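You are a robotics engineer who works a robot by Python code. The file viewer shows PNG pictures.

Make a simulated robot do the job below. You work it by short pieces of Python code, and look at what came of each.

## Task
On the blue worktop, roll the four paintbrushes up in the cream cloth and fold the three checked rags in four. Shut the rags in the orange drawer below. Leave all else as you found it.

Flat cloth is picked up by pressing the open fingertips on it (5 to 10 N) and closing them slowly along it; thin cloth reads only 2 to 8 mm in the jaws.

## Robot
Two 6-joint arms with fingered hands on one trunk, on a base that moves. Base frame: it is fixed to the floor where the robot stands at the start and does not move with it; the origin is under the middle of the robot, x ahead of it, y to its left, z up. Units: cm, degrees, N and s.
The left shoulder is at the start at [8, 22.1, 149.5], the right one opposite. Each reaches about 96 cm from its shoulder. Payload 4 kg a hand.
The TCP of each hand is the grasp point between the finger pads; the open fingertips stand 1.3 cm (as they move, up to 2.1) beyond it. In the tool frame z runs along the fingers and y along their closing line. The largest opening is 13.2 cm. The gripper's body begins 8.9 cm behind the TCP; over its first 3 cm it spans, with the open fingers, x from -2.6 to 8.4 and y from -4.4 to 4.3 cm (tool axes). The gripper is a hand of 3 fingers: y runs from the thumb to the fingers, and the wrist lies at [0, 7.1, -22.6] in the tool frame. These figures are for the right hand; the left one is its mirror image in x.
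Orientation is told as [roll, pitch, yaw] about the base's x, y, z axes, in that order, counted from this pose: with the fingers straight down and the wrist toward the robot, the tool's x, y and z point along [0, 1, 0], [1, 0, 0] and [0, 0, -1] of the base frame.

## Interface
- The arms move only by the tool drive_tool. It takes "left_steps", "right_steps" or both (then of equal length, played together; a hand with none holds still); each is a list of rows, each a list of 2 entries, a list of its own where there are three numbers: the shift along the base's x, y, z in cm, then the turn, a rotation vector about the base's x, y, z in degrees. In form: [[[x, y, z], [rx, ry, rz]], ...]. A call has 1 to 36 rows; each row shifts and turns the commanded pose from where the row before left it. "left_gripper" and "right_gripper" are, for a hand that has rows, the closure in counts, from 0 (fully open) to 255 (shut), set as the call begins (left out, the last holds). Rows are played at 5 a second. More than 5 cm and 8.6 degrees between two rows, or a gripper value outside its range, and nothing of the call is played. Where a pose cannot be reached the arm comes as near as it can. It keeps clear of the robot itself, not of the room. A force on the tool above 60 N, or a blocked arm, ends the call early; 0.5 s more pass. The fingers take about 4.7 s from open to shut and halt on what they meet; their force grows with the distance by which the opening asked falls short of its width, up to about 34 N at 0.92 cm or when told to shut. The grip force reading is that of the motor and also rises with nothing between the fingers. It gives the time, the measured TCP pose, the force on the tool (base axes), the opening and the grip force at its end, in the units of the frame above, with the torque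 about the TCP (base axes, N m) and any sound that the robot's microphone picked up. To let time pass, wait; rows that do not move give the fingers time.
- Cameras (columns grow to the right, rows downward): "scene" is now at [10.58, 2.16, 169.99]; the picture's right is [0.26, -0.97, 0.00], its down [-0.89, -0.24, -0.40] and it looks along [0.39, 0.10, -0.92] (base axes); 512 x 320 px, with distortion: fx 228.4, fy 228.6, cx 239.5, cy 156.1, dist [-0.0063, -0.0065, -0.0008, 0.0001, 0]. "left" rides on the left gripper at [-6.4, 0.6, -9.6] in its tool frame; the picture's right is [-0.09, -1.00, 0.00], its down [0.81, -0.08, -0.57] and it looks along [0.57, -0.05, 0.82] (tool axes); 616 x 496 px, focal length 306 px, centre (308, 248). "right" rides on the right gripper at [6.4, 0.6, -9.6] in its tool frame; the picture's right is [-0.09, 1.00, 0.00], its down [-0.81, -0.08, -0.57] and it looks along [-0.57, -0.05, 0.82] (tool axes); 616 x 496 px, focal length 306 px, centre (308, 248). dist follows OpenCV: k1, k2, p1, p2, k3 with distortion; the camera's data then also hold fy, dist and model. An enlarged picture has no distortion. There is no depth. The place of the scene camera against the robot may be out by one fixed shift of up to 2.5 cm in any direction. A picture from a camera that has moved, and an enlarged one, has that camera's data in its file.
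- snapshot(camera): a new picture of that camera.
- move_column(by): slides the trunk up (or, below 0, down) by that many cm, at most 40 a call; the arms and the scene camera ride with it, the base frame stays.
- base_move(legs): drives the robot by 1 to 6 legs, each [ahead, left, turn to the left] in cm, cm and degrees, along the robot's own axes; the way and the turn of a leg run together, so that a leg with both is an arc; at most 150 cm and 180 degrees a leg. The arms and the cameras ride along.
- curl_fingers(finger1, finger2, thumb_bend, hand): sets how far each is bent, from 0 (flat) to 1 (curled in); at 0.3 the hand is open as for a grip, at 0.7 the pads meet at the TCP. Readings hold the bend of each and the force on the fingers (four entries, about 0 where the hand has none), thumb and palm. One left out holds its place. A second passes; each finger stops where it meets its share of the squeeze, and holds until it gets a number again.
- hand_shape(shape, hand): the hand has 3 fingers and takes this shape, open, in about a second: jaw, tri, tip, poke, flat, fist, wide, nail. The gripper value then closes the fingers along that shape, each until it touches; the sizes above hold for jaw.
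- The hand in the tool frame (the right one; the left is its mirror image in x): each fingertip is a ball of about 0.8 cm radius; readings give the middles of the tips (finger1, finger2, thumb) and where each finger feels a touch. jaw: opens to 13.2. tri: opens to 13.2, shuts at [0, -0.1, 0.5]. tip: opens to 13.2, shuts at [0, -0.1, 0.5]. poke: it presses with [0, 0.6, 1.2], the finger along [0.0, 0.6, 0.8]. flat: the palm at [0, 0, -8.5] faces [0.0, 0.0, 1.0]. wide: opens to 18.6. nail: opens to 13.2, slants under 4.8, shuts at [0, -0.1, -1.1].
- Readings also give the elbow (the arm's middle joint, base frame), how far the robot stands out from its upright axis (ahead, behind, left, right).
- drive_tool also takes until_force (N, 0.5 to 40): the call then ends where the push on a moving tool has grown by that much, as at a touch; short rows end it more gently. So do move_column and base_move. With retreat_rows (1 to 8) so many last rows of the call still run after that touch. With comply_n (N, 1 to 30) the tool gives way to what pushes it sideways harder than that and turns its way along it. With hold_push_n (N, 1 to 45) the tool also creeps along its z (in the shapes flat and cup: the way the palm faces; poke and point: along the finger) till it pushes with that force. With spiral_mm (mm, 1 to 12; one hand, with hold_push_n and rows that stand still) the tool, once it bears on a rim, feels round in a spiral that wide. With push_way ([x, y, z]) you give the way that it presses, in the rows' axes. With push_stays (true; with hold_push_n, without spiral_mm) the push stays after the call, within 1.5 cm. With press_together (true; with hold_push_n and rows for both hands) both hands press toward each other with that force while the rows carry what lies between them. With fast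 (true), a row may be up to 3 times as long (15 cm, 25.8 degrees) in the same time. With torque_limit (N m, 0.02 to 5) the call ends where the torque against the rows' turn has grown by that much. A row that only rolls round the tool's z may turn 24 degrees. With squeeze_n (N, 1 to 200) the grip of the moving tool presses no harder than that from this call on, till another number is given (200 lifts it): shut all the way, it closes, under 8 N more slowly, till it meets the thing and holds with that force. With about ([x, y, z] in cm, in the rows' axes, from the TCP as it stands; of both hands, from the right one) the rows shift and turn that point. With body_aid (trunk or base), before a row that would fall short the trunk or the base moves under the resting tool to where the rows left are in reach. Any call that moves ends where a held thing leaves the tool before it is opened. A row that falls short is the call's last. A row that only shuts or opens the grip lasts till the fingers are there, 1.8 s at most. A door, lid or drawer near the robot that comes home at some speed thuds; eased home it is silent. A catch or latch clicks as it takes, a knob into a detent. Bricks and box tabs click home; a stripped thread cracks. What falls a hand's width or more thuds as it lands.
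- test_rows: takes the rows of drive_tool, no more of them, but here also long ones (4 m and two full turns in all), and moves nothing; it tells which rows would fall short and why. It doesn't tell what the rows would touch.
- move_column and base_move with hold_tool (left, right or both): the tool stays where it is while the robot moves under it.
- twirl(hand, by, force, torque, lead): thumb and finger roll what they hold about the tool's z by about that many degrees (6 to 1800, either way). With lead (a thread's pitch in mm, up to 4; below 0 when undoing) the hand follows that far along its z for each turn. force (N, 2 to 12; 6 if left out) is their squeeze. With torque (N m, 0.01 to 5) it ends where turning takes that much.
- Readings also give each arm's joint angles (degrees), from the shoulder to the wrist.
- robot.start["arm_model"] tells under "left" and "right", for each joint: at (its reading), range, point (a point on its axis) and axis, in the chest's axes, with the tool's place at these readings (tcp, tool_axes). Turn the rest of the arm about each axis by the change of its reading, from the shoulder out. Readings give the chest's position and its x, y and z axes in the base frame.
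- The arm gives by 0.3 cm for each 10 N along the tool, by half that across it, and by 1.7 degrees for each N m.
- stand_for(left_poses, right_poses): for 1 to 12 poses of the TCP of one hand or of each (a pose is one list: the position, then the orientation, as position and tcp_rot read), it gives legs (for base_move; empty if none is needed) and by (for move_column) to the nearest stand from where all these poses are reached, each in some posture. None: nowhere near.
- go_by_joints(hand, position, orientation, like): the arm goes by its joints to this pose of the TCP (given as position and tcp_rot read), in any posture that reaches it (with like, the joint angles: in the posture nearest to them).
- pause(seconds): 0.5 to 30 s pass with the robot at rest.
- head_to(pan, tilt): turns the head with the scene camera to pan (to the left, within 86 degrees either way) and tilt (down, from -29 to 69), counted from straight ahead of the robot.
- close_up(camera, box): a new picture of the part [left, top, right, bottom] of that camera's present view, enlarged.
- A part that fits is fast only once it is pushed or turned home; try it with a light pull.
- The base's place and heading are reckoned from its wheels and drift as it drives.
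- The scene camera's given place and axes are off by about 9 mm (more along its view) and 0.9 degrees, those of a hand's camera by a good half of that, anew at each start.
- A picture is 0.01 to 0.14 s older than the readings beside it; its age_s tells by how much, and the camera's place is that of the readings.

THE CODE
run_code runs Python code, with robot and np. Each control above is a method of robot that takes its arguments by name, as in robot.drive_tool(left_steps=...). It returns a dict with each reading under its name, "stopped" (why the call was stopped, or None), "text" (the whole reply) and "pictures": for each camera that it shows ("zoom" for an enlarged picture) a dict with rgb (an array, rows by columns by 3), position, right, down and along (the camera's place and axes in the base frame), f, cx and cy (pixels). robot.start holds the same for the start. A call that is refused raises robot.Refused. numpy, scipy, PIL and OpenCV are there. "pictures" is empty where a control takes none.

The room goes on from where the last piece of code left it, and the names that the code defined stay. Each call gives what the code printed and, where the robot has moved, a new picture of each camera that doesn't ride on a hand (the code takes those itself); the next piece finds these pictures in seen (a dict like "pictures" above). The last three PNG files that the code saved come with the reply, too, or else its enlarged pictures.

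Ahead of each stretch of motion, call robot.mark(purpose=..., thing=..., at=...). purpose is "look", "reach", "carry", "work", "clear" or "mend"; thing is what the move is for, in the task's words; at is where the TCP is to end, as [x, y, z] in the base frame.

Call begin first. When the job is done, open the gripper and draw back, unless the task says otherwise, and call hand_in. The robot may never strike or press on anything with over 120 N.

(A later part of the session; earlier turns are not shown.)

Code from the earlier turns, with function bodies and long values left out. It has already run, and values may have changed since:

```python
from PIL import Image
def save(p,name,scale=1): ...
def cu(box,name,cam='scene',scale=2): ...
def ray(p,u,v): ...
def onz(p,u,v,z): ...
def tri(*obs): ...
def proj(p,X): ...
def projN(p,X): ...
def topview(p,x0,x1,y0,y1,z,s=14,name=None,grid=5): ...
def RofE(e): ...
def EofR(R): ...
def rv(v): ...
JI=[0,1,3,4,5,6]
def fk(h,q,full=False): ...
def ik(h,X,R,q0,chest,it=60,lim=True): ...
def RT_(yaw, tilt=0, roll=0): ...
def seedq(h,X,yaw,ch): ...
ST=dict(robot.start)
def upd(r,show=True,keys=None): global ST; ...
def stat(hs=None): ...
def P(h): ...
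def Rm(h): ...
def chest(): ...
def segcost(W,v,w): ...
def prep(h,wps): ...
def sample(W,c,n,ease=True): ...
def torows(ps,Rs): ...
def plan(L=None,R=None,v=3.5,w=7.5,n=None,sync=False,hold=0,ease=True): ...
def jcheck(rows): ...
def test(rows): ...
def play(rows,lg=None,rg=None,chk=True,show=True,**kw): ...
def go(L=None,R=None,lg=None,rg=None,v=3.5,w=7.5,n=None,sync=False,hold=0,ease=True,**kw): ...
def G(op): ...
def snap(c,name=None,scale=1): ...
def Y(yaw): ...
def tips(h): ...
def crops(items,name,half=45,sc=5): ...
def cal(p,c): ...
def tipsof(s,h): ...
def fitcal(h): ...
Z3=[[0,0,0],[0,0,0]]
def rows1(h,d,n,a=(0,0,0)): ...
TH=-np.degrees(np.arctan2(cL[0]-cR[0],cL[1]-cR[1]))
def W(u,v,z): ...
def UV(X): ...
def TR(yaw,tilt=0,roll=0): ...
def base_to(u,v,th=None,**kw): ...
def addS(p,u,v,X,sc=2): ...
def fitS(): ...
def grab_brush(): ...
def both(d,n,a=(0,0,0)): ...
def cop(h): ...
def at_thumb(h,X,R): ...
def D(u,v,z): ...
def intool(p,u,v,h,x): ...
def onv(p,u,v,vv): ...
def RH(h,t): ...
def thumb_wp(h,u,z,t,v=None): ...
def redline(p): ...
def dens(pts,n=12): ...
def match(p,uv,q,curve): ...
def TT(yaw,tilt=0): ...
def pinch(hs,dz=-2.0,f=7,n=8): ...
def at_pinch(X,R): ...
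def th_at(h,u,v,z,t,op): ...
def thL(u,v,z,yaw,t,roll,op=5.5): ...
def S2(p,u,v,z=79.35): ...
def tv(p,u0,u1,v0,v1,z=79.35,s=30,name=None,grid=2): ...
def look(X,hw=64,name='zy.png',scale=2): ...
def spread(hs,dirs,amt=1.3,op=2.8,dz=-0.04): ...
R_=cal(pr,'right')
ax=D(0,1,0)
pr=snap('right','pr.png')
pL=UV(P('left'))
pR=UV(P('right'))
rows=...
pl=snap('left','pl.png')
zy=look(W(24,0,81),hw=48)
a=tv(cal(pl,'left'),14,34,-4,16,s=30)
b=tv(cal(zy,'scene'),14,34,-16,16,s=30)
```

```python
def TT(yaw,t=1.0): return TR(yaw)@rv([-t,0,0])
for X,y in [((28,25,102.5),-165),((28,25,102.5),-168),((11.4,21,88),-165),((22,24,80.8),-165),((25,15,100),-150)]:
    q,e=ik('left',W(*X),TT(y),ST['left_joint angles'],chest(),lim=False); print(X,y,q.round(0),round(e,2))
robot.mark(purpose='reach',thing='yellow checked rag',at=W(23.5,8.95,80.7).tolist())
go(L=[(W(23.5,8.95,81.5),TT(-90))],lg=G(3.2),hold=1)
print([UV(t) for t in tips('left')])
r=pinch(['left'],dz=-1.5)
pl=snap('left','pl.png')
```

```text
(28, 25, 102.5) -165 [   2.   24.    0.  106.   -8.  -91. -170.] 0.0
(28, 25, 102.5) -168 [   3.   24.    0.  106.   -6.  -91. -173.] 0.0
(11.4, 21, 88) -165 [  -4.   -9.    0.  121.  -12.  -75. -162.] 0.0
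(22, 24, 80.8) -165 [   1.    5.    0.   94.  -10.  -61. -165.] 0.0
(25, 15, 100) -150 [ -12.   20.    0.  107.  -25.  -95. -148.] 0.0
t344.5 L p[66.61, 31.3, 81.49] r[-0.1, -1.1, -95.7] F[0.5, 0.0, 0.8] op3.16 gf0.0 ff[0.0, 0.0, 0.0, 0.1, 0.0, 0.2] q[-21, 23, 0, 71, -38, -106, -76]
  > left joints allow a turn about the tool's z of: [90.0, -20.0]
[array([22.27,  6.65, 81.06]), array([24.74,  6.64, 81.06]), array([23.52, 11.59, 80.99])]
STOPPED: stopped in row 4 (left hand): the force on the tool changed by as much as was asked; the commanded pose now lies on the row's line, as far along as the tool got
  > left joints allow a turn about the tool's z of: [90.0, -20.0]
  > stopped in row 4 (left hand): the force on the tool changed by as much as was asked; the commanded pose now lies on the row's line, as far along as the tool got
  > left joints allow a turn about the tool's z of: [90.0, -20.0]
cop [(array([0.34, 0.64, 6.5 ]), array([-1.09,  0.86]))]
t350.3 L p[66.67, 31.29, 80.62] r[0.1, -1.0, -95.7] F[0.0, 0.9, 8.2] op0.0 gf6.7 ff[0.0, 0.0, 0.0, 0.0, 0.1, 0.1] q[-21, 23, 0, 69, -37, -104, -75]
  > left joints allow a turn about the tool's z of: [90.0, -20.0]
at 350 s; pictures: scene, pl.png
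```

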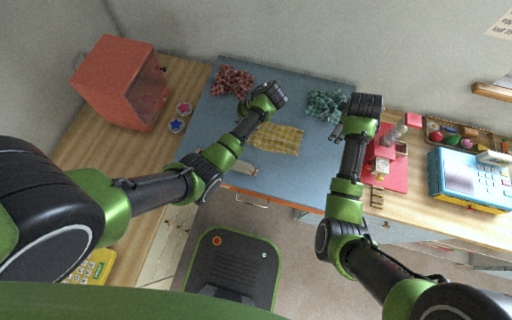

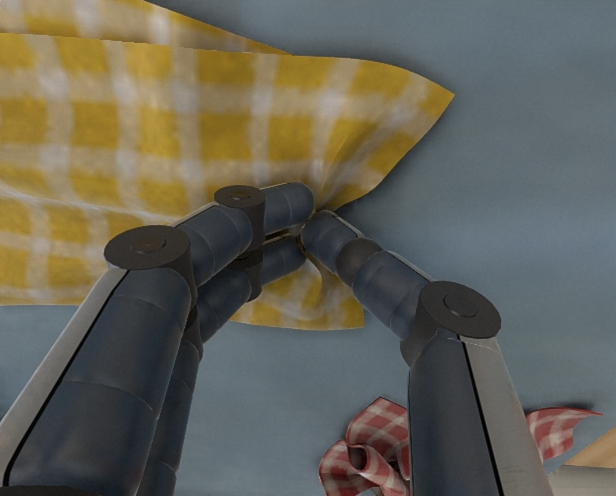

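```python
robot.mark(purpose='work',thing='yellow checked rag',at=W(24,8.5,88).tolist())
rows=plan(L=[(W(23.55,8.8,82.5),TT(-90)),(W(24,7.5,88),TT(-100))],v=2,hold=1)
jcheck(rows)
play(rows,lg=255,squeeze_n=15)
pl=snap('left','pl.png'); pr=snap('right','pr.png')
zy=look(W(24,4,83),hw=48)
```

```text
jc left 7 min [ -23.   23.    0.   69.  -40. -109.  -89.] max [ -21.   24.    0.   80.  -37. -105.  -75.] minabsJ6 105.0 err 0.0
t352.0 L p[66.84, 29.62, 87.74] r[-0.1, -1.1, -105.4] F[0.5, 0.0, 0.3] op0.0 gf15.3 ff[0.1, 0.0, 0.1, 0.0, 0.1, 0.0] q[-23, 23, 0, 81, -40, -109, -89]
  > left joints allow a turn about the tool's z of: [80.0, -10.0]
at 352 s; pictures: scene, pl.png, pr.png, zy.png
```

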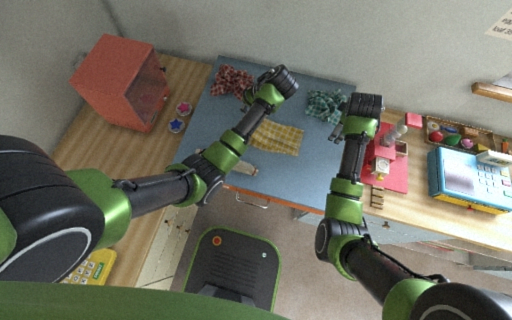

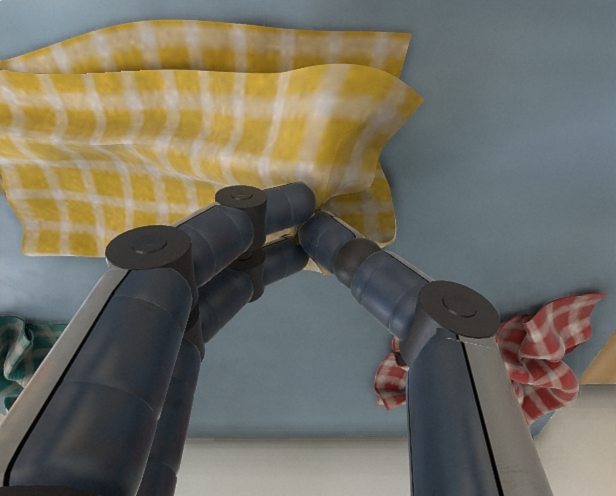

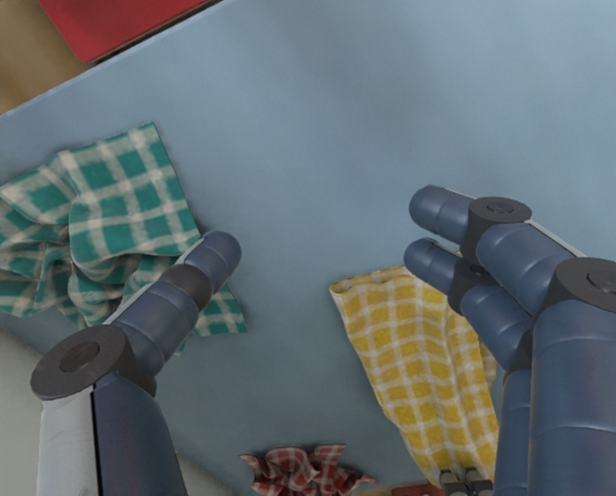

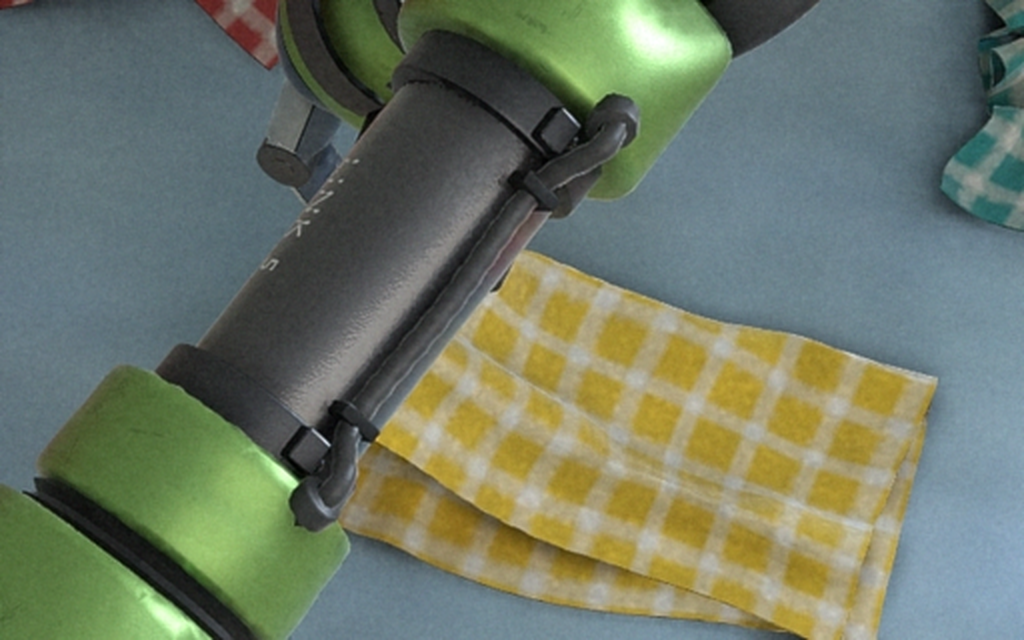

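```python
robot.mark(purpose='mend',thing='yellow checked rag',at=W(23.5,9.2,80.7).tolist())
go(L=[(W(23.4,8.2,83.3),TT(-91)),(W(23.3,7.0,81.05),TT(-90))],v=1.6,hold=1)
pl=snap('left','pl0.png')
rows={'left':[[[0,0,.1],[0,0,0]]]+rows1('left',D(0,2.0,.25),6)['left']+[Z3]}
play(rows,lg=G(3.4),chk=False)
print([UV(t) for t in tips('left')])
pl=snap('left','pl.png')
a=tv(cal(pl,'left'),14,34,-4,16,s=36,name='t.png')
```

```text
t353.7 L p[66.22, 29.31, 81.01] r[-0.1, -0.7, -95.6] F[0.2, 0.7, 0.6] op0.0 gf14.6 ff[0.0, 0.1, 0.1, 0.0, 0.0, 0.0] q[-24, 24, 0, 68, -37, -106, -73]
  > left joints allow a turn about the tool's z of: [100.0, -20.0]
t355.8 L p[66.42, 31.29, 81.29] r[-0.1, -0.8, -95.6] F[0.4, 0.0, 0.4] op3.43 gf0.0 ff[0.0, 0.0, 0.0, 0.0, 0.0, 0.1] q[-22, 23, 0, 70, -38, -106, -75]
  > left joints allow a turn about the tool's z of: [90.0, -20.0]
[array([22.14,  6.47, 80.71]), array([24.52,  6.57, 80.83]), array([23.39, 11.7 , 80.83])]
at 356 s; pictures: scene, pl0.png, pl.png, t.png
```

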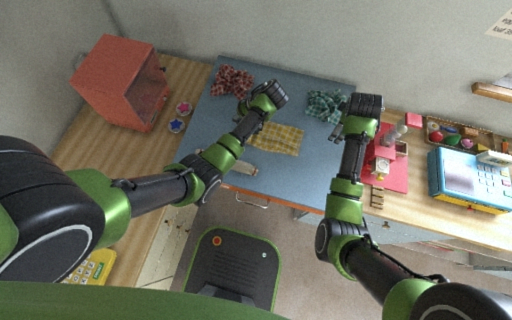

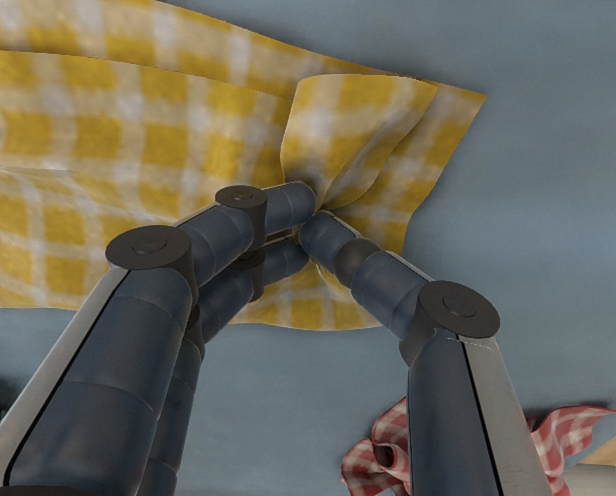

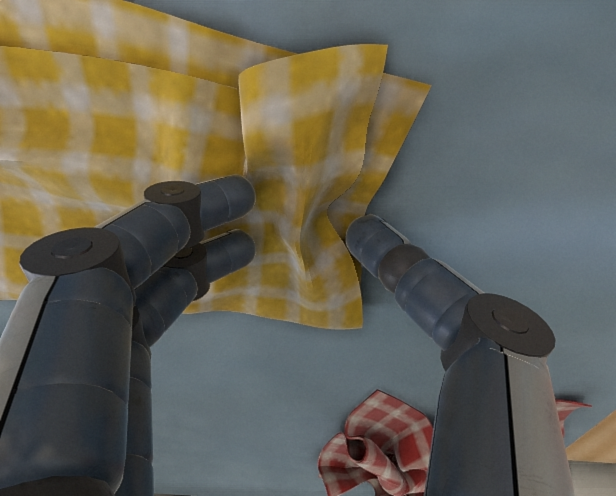

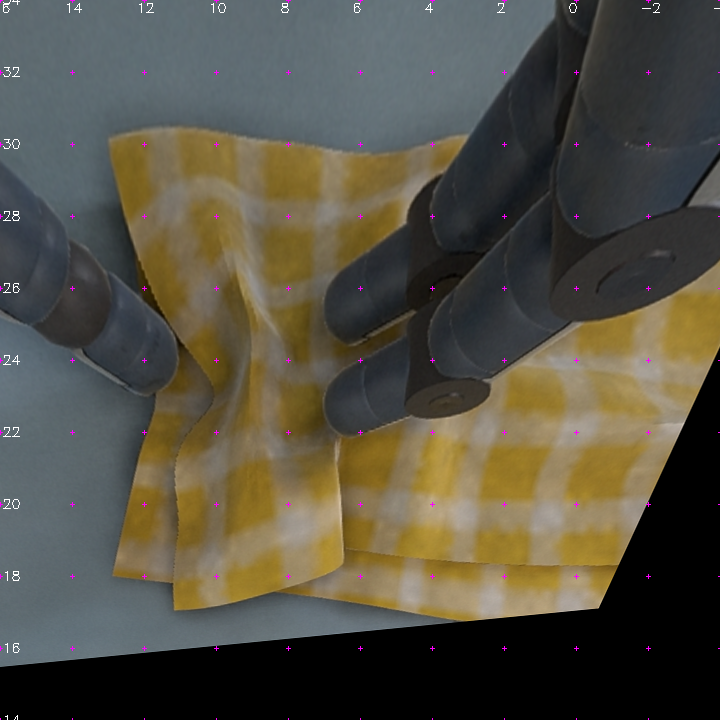

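```python
go(L=[(W(23.0,8.5,81.15),TT(-90))],lg=G(3.05),hold=2)
print([UV(t) for t in tips('left')])
def pinch2(h,shift,dz=-1.4,f=7,n=6):
    play(rows1(h,[0,0,dz],max(2,int(abs(dz)/.35))),until_force=4,show=False)
    play({h:[Z3]*4},hold_push_n=f,chk=False,show=False)
    print('cop',cop(h),[UV(t) for t in tips(h)])
    return play({h:rows1(h,shift,n)[h]+[Z3]*3},**{h[0]+'g':255},hold_push_n=f,squeeze_n=7,chk=False)
pinch2('left',D(0,-1.2,0))
pl=snap('left','pl.png')
```

```text
t356.6 L p[66.04, 30.77, 81.21] r[-0.1, -1.3, -95.6] F[0.2, 0.3, 0.7] op3.11 gf0.1 ff[0.0, 0.0, 0.1, 0.0, 0.0, 0.1] q[-22, 22, 0, 71, -37, -106, -75]
  > left joints allow a turn about the tool's z of: [90.0, -20.0]
[array([21.86,  6.17, 80.71]), array([24.22,  6.19, 80.77]), array([23.01, 10.88, 80.8 ])]
STOPPED: stopped in row 4 (left hand): the force on the tool changed by as much as was asked; the commanded pose now lies on the row's line, as far along as the tool got
  > left joints allow a turn about the tool's z of: [90.0, -20.0]
  > stopped in row 4 (left hand): the force on the tool changed by as much as was asked; the commanded pose now lies on the row's line, as far along as the tool got
  > left joints allow a turn about the tool's z of: [90.0, -20.0]
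cop (array([-0.35,  0.47,  6.9 ]), array([-0.88,  0.69])) [array([21.79,  6.14, 80.06]), array([24.21,  6.14, 80.13]), array([23.  , 10.83, 80.18])]
t361.6 L p[65.99, 29.46, 80.59] r[0.0, -1.3, -95.5] F[-0.3, -0.4, 5.5] op0.0 gf6.7 ff[0.0, 0.1, 0.0, 0.1, 0.1, 0.0] q[-23, 24, 0, 68, -37, -105, -73]
  > left joints allow a turn about the tool's z of: [100.0, -20.0]
at 362 s; pictures: scene, pl.png
```

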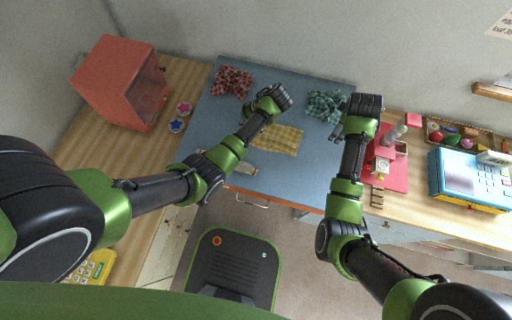

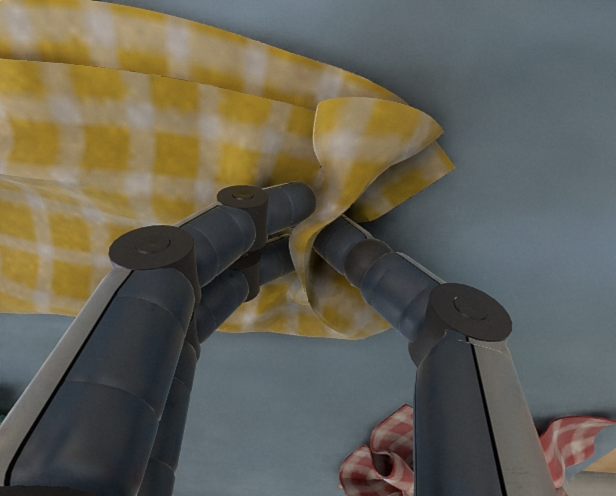

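```python
robot.mark(purpose='work',thing='yellow checked rag',at=W(23.5,6,88).tolist())
rows=plan(L=[(W(23.05,7.1,82.5),TT(-90)),(W(23.5,6.0,88),TT(-100))],v=2,hold=1)
play(rows,lg=255,squeeze_n=20)
pl=snap('left','pl.png'); pr=snap('right','pr.png')
zy=look(W(24,4,83),hw=48)
```

```text
t363.2 L p[66.29, 28.28, 87.78] r[0.1, -0.9, -105.4] F[-0.1, -0.3, -0.1] op0.0 gf19.7 ff[0.0, 0.1, 0.0, 0.0, 0.0, 0.0] q[-25, 24, 0, 80, -40, -110, -87]
  > left joints allow a turn about the tool's z of: [90.0, -10.0]
at 364 s; pictures: scene, pl.png, pr.png, zy.png
```

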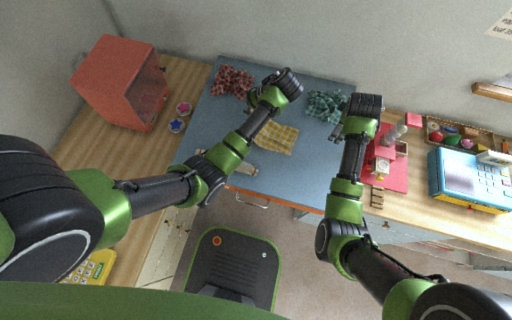

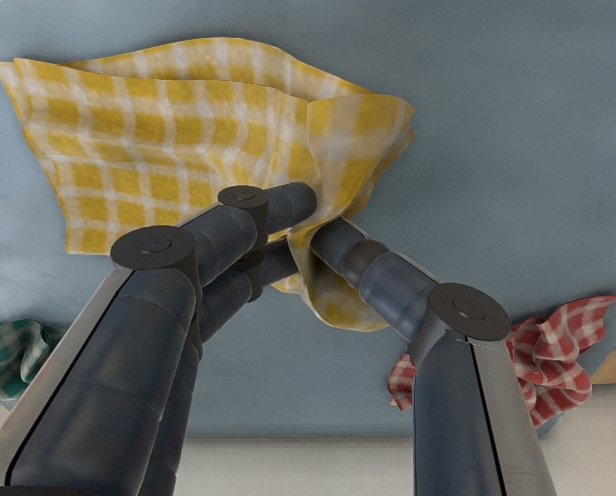

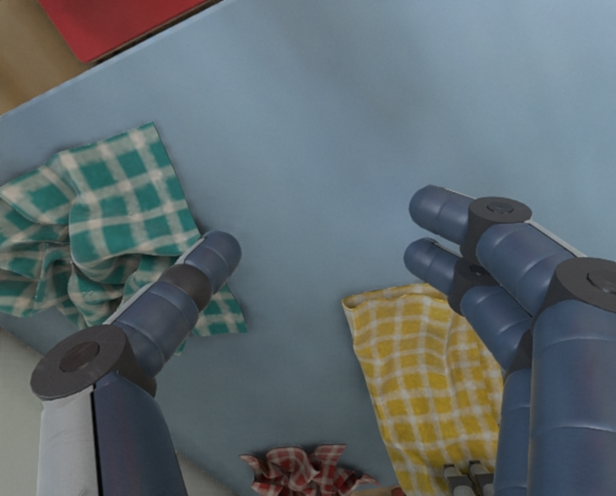

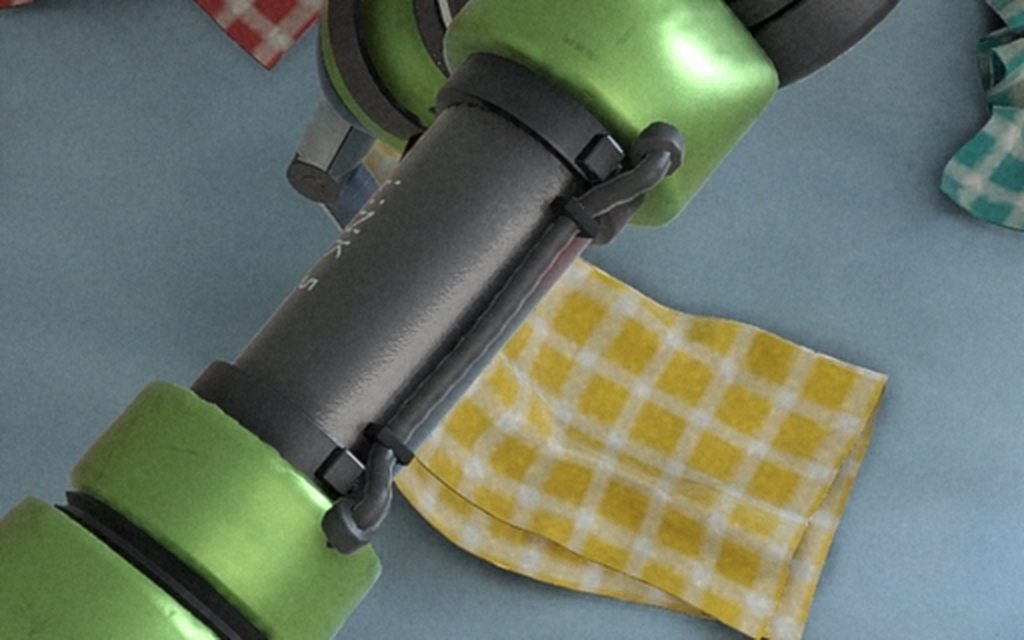

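```python
robot.mark(purpose='work',thing='yellow checked rag',at=W(27,24.5,102.5).tolist())
rows=plan(L=[(W(24.5,4.5,96),TT(-128)),(W(26,9,102.5),TT(-150)),(W(27,24.5,102.8),TT(-163,0))],v=2.2,w=6,hold=3)
jcheck(rows)
play(rows)
pl=snap('left','pl.png'); pr=snap('right','pr.png')
zy=look(W(26,24,90),hw=48)
```

```text
jc left 21 min [ -26.   22.    0.   81.  -41. -109. -168.] max [  1.  26.   0. 109. -10. -92. -90.] minabsJ6 92.0 err 0.0
t368.3 L p[71.53, 46.41, 102.78] r[0.1, -0.1, -168.6] F[0.3, -0.7, 0.2] op0.0 gf20.4 ff[0.0, 0.0, 0.0, 0.0, 0.0, 0.1] q[1, 22, 0, 110, -10, -92, -168]
  > left joints allow a turn about the tool's z of: [0.0, -60.0]
at 369 s; pictures: scene, pl.png, pr.png, zy.png
```

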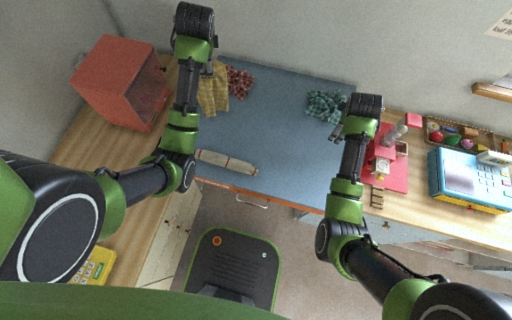

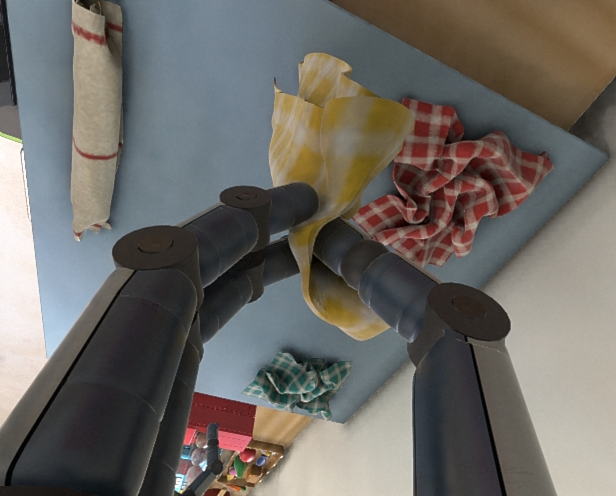

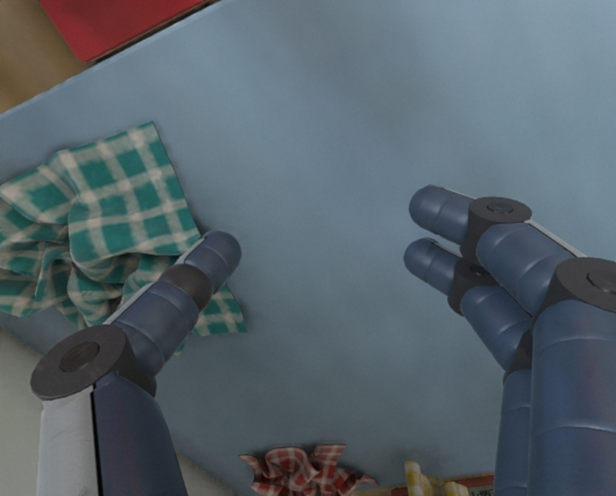

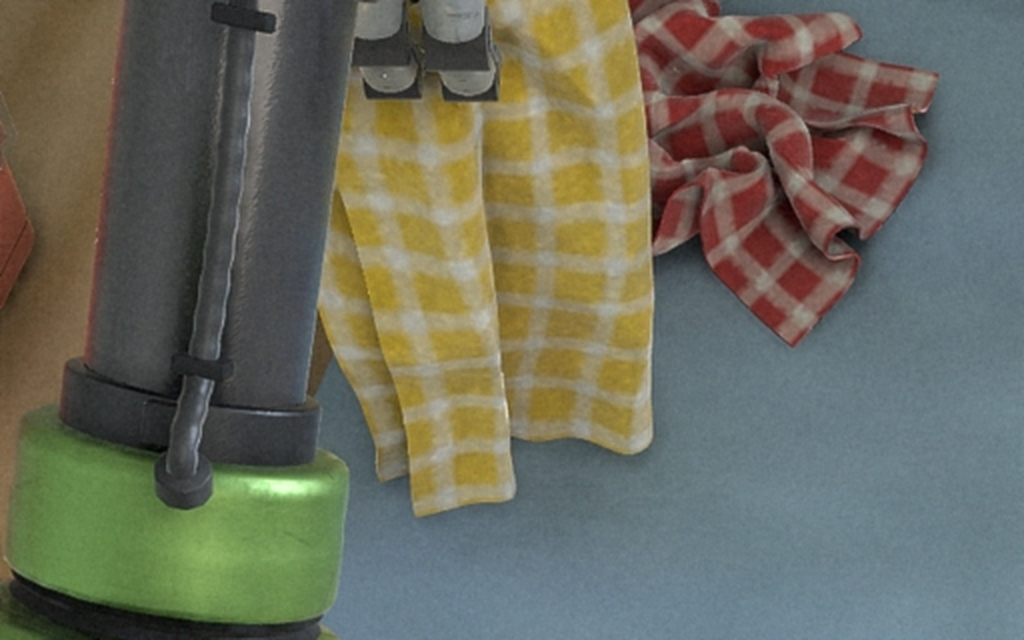

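```python
zl=cu([250,30,430,175],'zl.png',cam='left',scale=2)
z=cal(zy,'scene'); L_=cal(pl,'left')
for nm,o in dict(top=((L_,275,78),(z,415/2,516/2)),bot=((L_,304,56),(z,378/2,481/2))).items():
    X,e=tri(*o); print(nm,UV(X),np.round(e,2))
for px in [(415,516),(513,497),(511,440),(590,440),(640,454),(378,481)]:
    print(px,UV(onz(z,px[0]/2,px[1]/2,82)))
zy2=look(W(27,24,95),hw=64)
```

```text
top [23.13 26.37 82.2 ] [0.17 0.17]
bot [24.89 28.7  80.97] [0.09 0.09]
(415, 516) [23.13 26.57 82.  ]
(513, 497) [24.99 23.28 82.  ]
(511, 440) [27.43 24.15 82.  ]
(590, 440) [28.29 21.24 82.  ]
(640, 454) [28.22 19.21 82.  ]
(378, 481) [24.22 28.43 82.  ]
at 370 s; pictures: zl.png, zy.png
```

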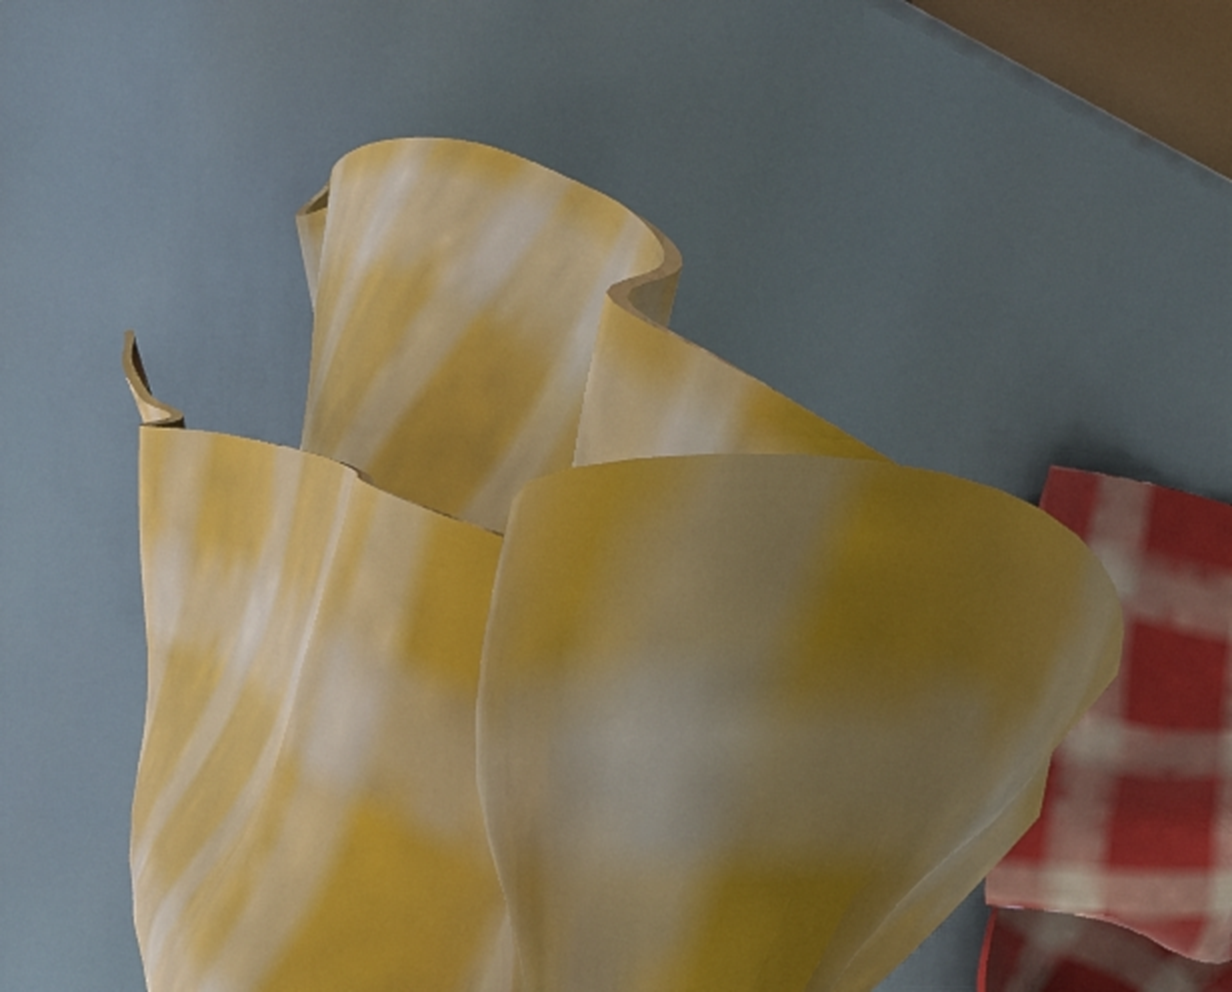

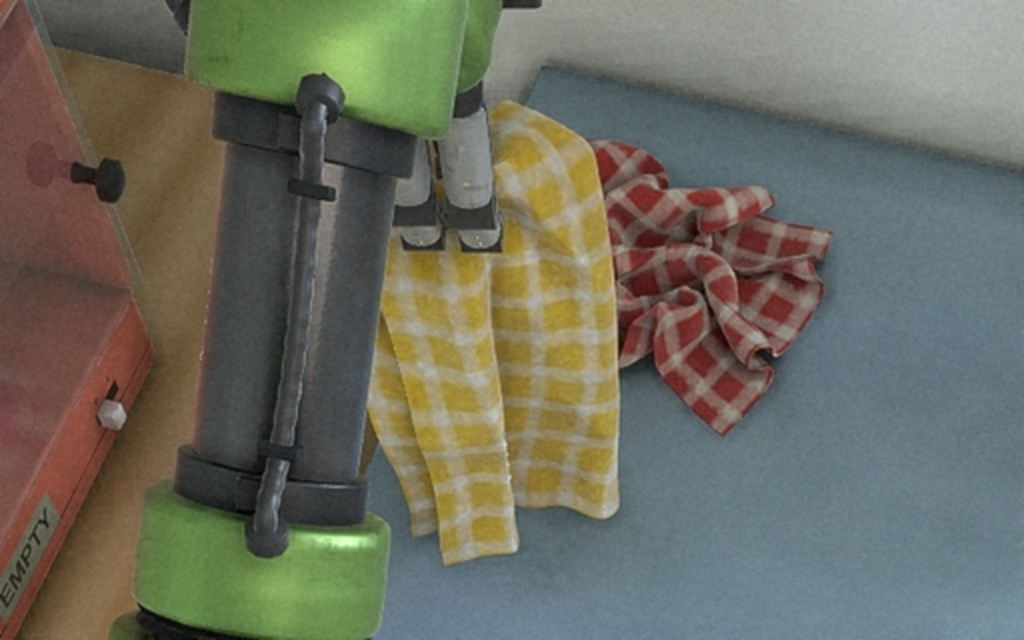

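```python
d=np.array([np.cos(np.radians(-163)),np.sin(np.radians(-163))]); r_=np.array([-d[1],d[0]])
print(d,r_)
S0=np.array([29.0,26.5])
def pt(a,b,z): q=S0+a*d+b*r_; return W(q[0],q[1],z)
robot.mark(purpose='work',thing='yellow checked rag',at=pt(8,5,95).tolist())
R0=TT(-163,0)
rows=plan(L=[(pt(0,0,102.3),TT(-162,0)),(pt(1.5,.8,99.8),R0),(pt(4.5,3.5,97.6),R0),(pt(8,5,95),R0)],v=1.3,hold=1)
jcheck(rows)
play(rows)
pl=snap('left','pl.png')
zy=look(W(25,23,86),hw=48)
```

```text
[-0.96 -0.29] [ 0.29 -0.96]
  jc left 15 min [  -6.   11.    0.  104.  -14.  -92. -169.] max [   3.   25.    0.  111.   -9.  -84. -161.] minabsJ6 84.0 err 0.0
t373.6 L p[66.94, 41.62, 94.94] r[0.1, 0.2, -168.5] F[0.4, 0.5, 0.9] op0.0 gf20.3 ff[0.0, 0.1, 0.0, 0.0, 0.0, 0.1] q[-6, 11, 0, 111, -14, -84, -161]
  > left joints allow a turn about the tool's z of: [10.0, -70.0]
at 374 s; pictures: scene, pl.png, zy.png
```

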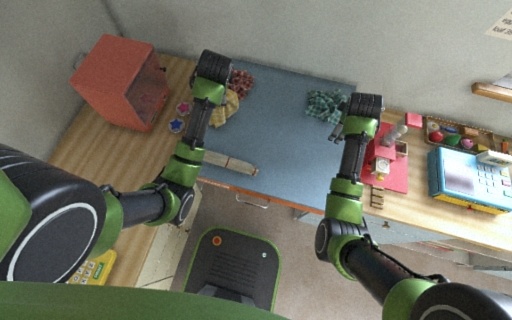

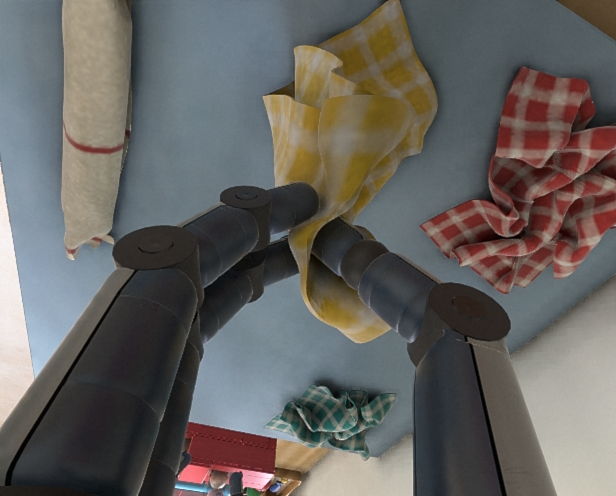

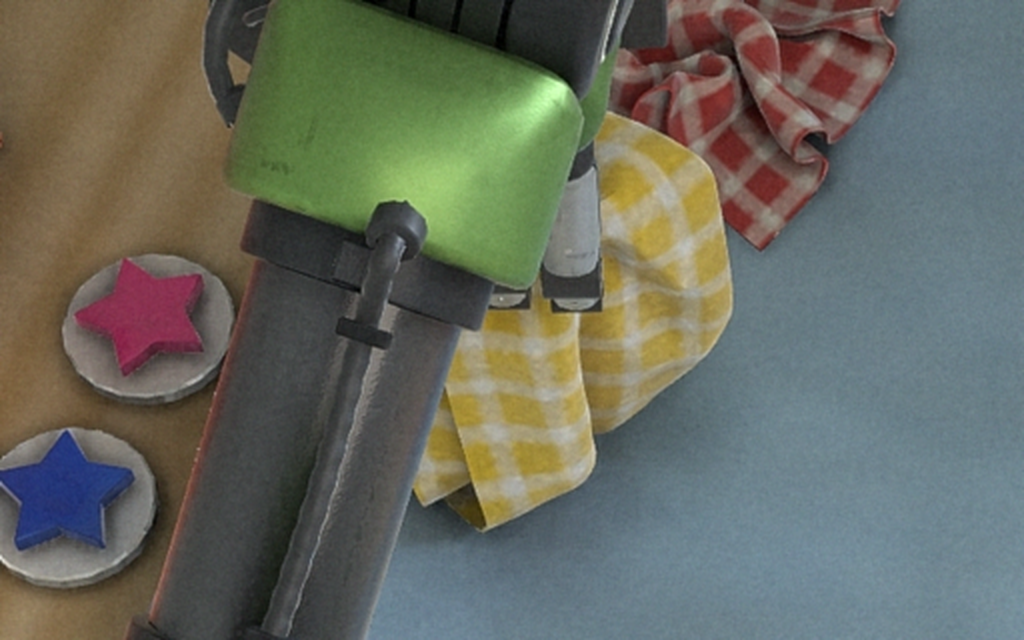

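```python
L_=cal(pl,'left')
for px in [(399,0),(437,105),(422,150),(350,30),(318,45)]: print(px,UV(onz(L_,*px,79.7)))
a=tv(L_,12,40,8,36,z=79.7,s=28,name='t.png')
pr=snap('right'); 
c=proj(cal(pr,'right'),W(24,24,86)); print(c)
print(UV(P('left')))
```

```text
(399, 0) [25.27 28.92 79.7 ]
(437, 105) [31.2  24.79 79.7 ]
(422, 150) [32.14 21.54 79.7 ]
(350, 30) [23.13 26.35 79.7 ]
(318, 45) [21.51 24.78 79.7 ]
[466.13 512.9 ]
[22.85 19.38 94.94]
at 374 s; pictures: t.png
```

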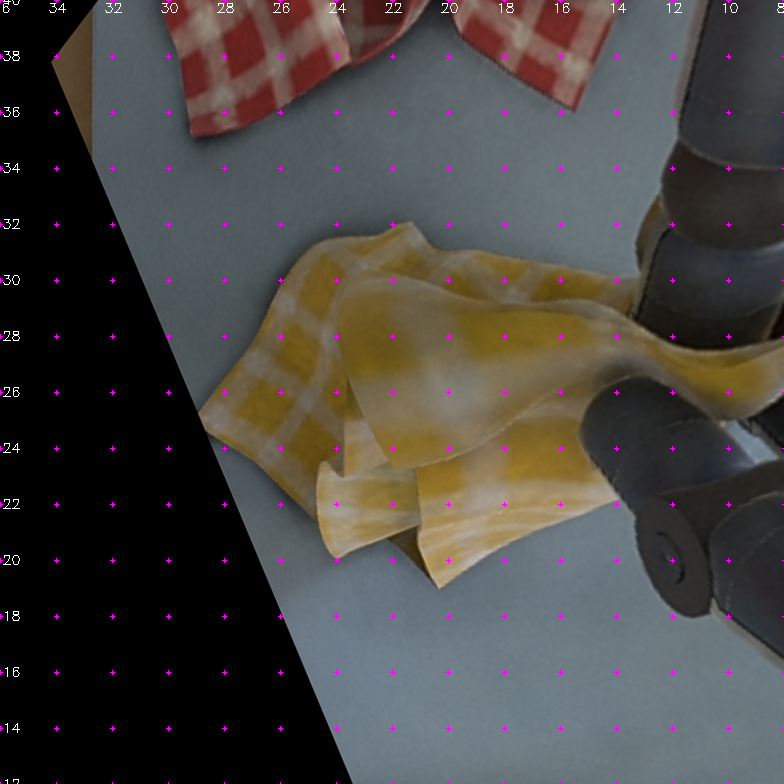

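```python
robot.mark(purpose='mend',thing='yellow checked rag',at=W(31,25,86).tolist())
R0=TT(-163,0)
rows=plan(L=[(W(24.5,21.5,100),R0),(W(22,21.5,103.5),R0),(W(15,20.3,103.3),R0)],v=2,hold=2)
jcheck(rows); play(rows)
d=-d; r_=np.array([d[1],-d[0]]); S0=np.array([15,20.3])
rows=plan(L=[(pt(1.5,0,100.4),R0),(pt(5,0,98.3),R0),(pt(9,0,95.5),R0),(pt(17.5,0,87.5),R0)],v=1.5,hold=1)
play(rows)
pl=snap('left','pl.png')
zy=look(W(22,23,82),hw=48)
a=tv(cal(pl,'left'),8,38,8,36,z=79.7,s=28,name='t.png')
```

```text
jc left 13 min [  -5.    8.    0.  110.  -14. -101. -166.] max [  -3.   18.    0.  131.  -12.  -84. -162.] minabsJ6 84.0 err 0.0
t376.8 L p[59.18, 43.29, 103.36] r[-0.3, -0.1, -168.5] F[1.1, -0.1, 0.8] op0.0 gf20.0 ff[0.0, 0.0, 0.0, 0.0, 0.1, 0.0] q[-6, 8, 0, 132, -15, -102, -166]
  > left joints allow a turn about the tool's z of: [0.0, -40.0]
t381.3 L p[76.34, 46.74, 87.5] r[0.2, 0.1, -168.6] F[0.0, 0.2, 0.5] op0.0 gf20.0 ff[0.0, 0.0, 0.1, 0.0, 0.1, 0.0] q[2, 20, 0, 85, -10, -66, -164]
  > left joints allow a turn about the tool's z of: [0.0, -110.0]
at 381 s; pictures: scene, pl.png, zy.png, t.png
```

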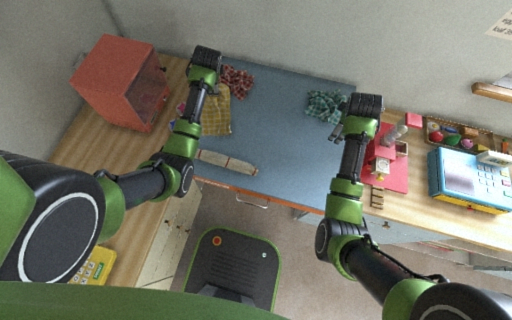

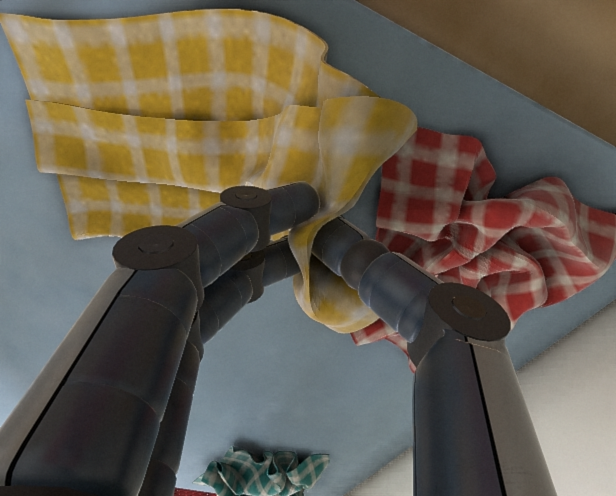

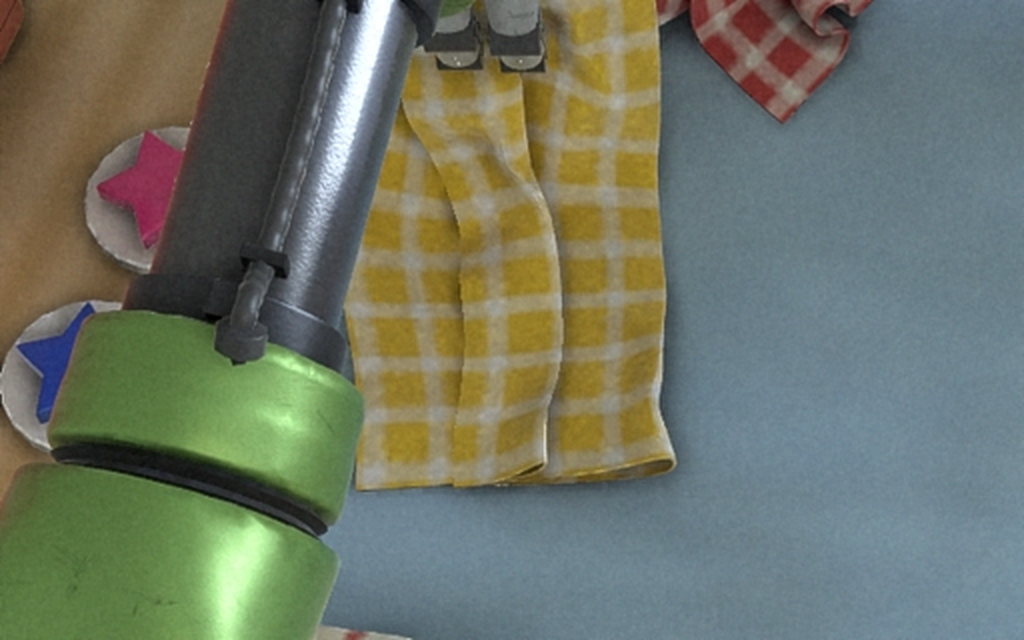

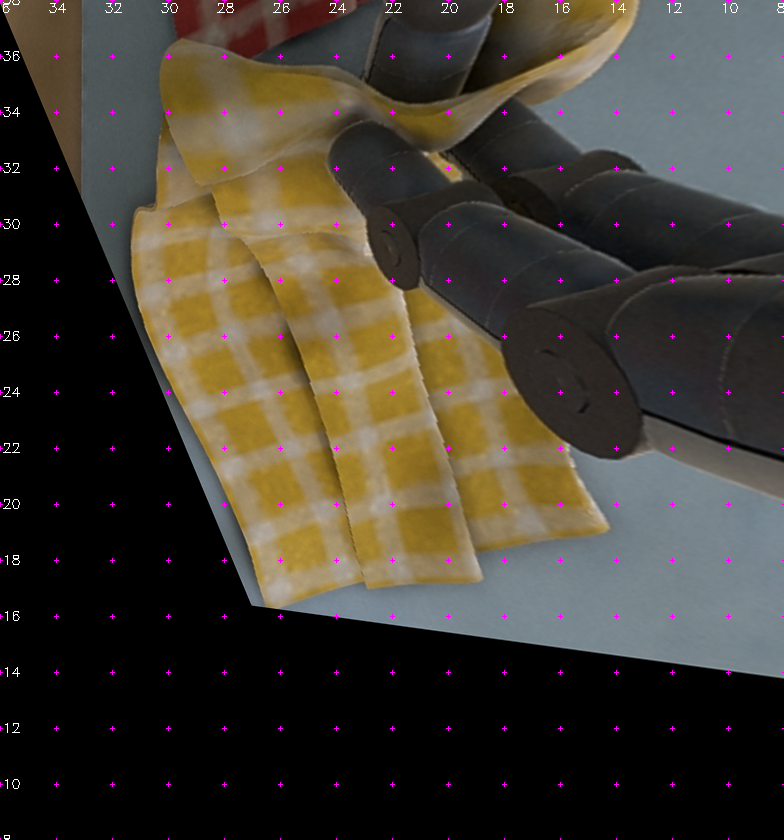

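```python
def tipsR(op): h=op/2+.8; return np.array([[1.2,h,.52],[-1.2,h,.52],[0,-h,.42]])
def two_tip_pose(p1,p2,roll,op,zc):
    # right hand: finger1 and thumb level, along p1->p2
    a=np.degrees(np.arctan2(p2[1]-p1[1],p2[0]-p1[0])); T=tipsR(op)
    from scipy.optimize import fsolve
    def Rof(x): return rv([0,0,TH+a])@rv([0,0,x[1]])@rv([0,x[0],0])@rv([roll,0,0])@RofE([0,0,180])
    def f(x):
        v=rv([0,0,-TH-a])@Rof(x)@(T[2]-T[0]); return [v[2],v[1]]
    x=fsolve(f,[0,0]); R=Rof(x)
    m=(np.array(p1)+np.array(p2))/2
    return W(m[0],m[1],zc)-R@(T[0]+T[2])/2,R,x
p1,p2=(19.2,22.3),(24.2,23.8)
X1,R1,x=two_tip_pose(p1,p2,28,3.6,81.4); print(UV(X1),x)
dd=D(-.29,.956,0)
rows=plan(R=[(W(23,0,89),rv(D(1,0,0)*14)@TR(180)),(X1+D(.3,-2,3),R1),(X1,R1),(X1+[0,0,-1.2],R1),(X1+[0,0,-1.2]+dd*4.2,R1)],v=3)
jcheck(rows); print(test(rows))
for nm,t in dict(wrist=[0,7.1,-22.6],cam=[8.4,.6,-9.6],thumbkn=[0,-5.5,-5]).items(): print(nm,UV(X1+R1@np.array(t)))
print('L',[UV(P('left')+Rm('left')@np.array(t)) for t in ([0,7.1,-22.6],[0,4.5,-5],[0,4.4,-12])],UV(ST['left_elbow']))
```

```text
[21.76 23.37 82.09] [  7.14 -10.94]
  jc right 21 min [ -42.   11.    0.   46.  -12.  -72. -162.] max [  -3.   35.    0.  100.    1.  -40. -129.] minabsJ6 40.0 err 0.0
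True
wrist [ 18.28  12.35 102.77]
cam [22.92 11.5  86.66]
thumbkn [27.97 21.63 85.79]
L [array([ 24.86,  23.38, 110.09]), array([27.39, 24.09, 92.49]), array([27.47, 24.14, 99.49])] [ -9.39  21.96 105.1 ]
at 381 s; pictures: scene
```

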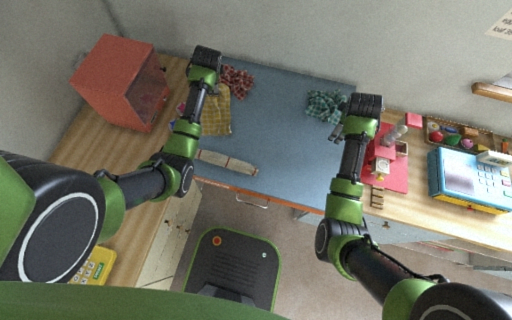

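```python
def handpts(h,X,R,op,q=None):
    s=1 if h=='right' else -1; hh=op/2+.8; pts=[]
    for x,sg in ((1.2,1),(-1.2,1),(0,-1)):
        for y,z,r in ((hh,.5,.8),(hh+1.7,-2,1.1),(hh*.7+3.4,-4.5,1.3),(hh*.4+3.2,-7,1.3),(3.2,-9,1.3)): pts.append((x,sg*y,z,r))
    for y in (-2,0,2):
        for z in (-10.5,-13): pts.append((0,y,z,2.9))
    pts+=[(s*6.4,.6,-9.9,2.2),(s*4,.6,-11,2),(0,0,-16,4.5),(0,2.5,-19,4.8),(0,7.1,-22.6,5.5)]
    A=np.array(pts); C=X+A[:,:3]@R.T; rad=A[:,3]
    q,e=ik(h,X,R,ST[h+'_joint angles'] if q is None else q,chest(),lim=False)
    _,_,Pj,_=fk(h,q,True); cp,cR=chest(); Pj=cp+Pj@cR.T
    el,wr=Pj[3],Pj[4]
    t=np.linspace(0,1,9)[:,None]; C=np.vstack([C,el*(1-t)+wr*t]); rad=np.r_[rad,[5,4.5,4,3.6,3.6,3.6,4,4.6,5]]
    return C,rad,q
def clear(L,R_):
    a,ra,qa=handpts('left',*L); b,rb,qb=handpts('right',*R_)
    M=np.linalg.norm(a[:,None]-b[None],axis=2)-ra[:,None]-rb[None]; i,j=np.unravel_index(M.argmin(),M.shape)
    return round(M.min(),1),int(i),int(j),'lowR',round(float((b[:,2]-rb)[[k for k in range(len(b)) if k not in (0,5,10)]].min()),1),qb.round(0)
print(JI,len(fk('left',np.array(ST['left_joint angles']),True)[2]))
axL=D(-np.sin(np.radians(17)),np.cos(np.radians(17)),0)
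for tl in (0,20):
    RL=rv(axL*tl)@Rm('left'); XL=P('left')
    for roll in (28,35,40):
        X1,R1,x=two_tip_pose(p1,p2,roll,3.6,80.3)
        print(tl,roll,clear((XL,RL,0),(X1,R1,3.6)),clear((XL,RL,0),(X1+dd*4.2,R1,3.6))[:3])
    for lean in (20,28):
        R1=rv([0,0,TH+17])@rv([lean,0,0])@RofE([0,0,-90]); X1=W(21,22.8,80.3)-R1@np.array([0,.8,.5])
        print(tl,'lean',lean,clear((XL,RL,0),(X1,R1,0)),clear((XL,RL,0),(X1+dd*4.2,R1,0))[:3])
```

```text
[0, 1, 3, 4, 5, 6] 6
0 28 (np.float64(1.4), 2, 15, 'lowR', 81.1, array([ -39.,   31.,    0.,   53.,   -0.,  -43., -135.])) (np.float64(-0.2), 2, 16)
0 35 (np.float64(2.4), 2, 15, 'lowR', 80.9, array([ -36.,   30.,    0.,   53.,   10.,  -39., -140.])) (np.float64(0.2), 2, 16)
0 40 (np.float64(3.2), 2, 15, 'lowR', 80.8, array([ -34.,   29.,    0.,   52.,   18.,  -37., -145.])) (np.float64(0.8), 2, 16)
0 lean 20 (np.float64(-1.0), 2, 21, 'lowR', 81.0, array([ -32.,   46.,    0.,   24.,   65.,  -66., -281.])) (np.float64(-1.5), 7, 21)
0 lean 28 (np.float64(0.2), 1, 21, 'lowR', 80.6, array([ -30.,   48.,    0.,   15.,   75.,  -69., -291.])) (np.float64(-1.0), 6, 21)
20 28 (np.float64(3.0), 0, 12, 'lowR', 81.1, array([ -39.,   31.,    0.,   53.,   -0.,  -43., -135.])) (np.float64(1.2), 27, 25)
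20 35 (np.float64(3.4), 0, 12, 'lowR', 80.9, array([ -36.,   30.,    0.,   53.,   10.,  -39., -140.])) (np.float64(2.1), 2, 16)
20 40 (np.float64(3.7), 0, 12, 'lowR', 80.8, array([ -34.,   29.,    0.,   52.,   18.,  -37., -145.])) (np.float64(2.6), 1, 15)
20 lean 20 (np.float64(0.0), 1, 21, 'lowR', 81.0, array([ -32.,   46.,    0.,   24.,   65.,  -66., -281.])) (np.float64(-0.4), 6, 21)
20 lean 28 (np.float64(0.8), 1, 21, 'lowR', 80.6, array([ -30.,   48.,    0.,   15.,   75.,  -69., -291.])) (np.float64(-0.1), 6, 21)
at 381 s; pictures: none, as the robot has not moved
```

```python
robot.mark(purpose='mend',thing='yellow checked rag',at=W(20.5,27,81).tolist())
p1,p2=(18.9,22.2),(23.9,23.6)
X1,R1,x=two_tip_pose(p1,p2,37,3.6,81.7)
RL=rv(axL*20)@Rm('left'); XL=P('left')+D(.4,.1,0)
rows=plan(L=[(XL,RL)],R=[(W(21,0,89),rv(D(1,0,0)*18)@TR(180)),(X1+D(0,-3,2.8),R1),(X1,R1)],v=3.2,hold=1)
jcheck(rows); play(rows,rg=G(3.6))
print([UV(t) for t in tips('right')])
pl=snap('left','pl.png'); pr=snap('right','pr.png')
```

```text
jc left 19 min [   2.   21.    0.   62.  -10.  -78. -167.] max [   4.   35.    0.   84.   -4.  -66. -165.] minabsJ6 66.0 err 0.0
  jc right 19 min [ -36.    8.    0.   58.  -11.  -72. -162.] max [  -3.   28.    0.  104.   12.  -42. -139.] minabsJ6 42.0 err 0.0
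t385.5 L p[76.65, 46.75, 87.49] r[0.1, -20.3, -168.5] F[0.1, 0.2, 0.5] op0.0 gf20.4 ff[0.0, 0.0, 0.1, 0.0, 0.0, 0.0] q[4, 34, 0, 64, -4, -79, -167]
t385.5 R p[65.95, 45.51, 82.44] r[-36.9, -8.6, -179.7] F[-1.5, -1.4, 2.0] op3.57 gf0.1 ff[0.0, 0.0, 0.2, 0.0, 0.0, 0.1] q[-36, 27, 0, 60, 10, -42, -138]
  > left joints allow a turn about the tool's z of: [0.0, -70.0]
  > right joints allow a turn about the tool's z of: [80.0, -20.0]
[array([18.71, 22.32, 81.72]), array([18.81, 24.17, 83.13]), array([24.13, 23.67, 81.68])]
at 386 s; pictures: scene, pl.png, pr.png
```

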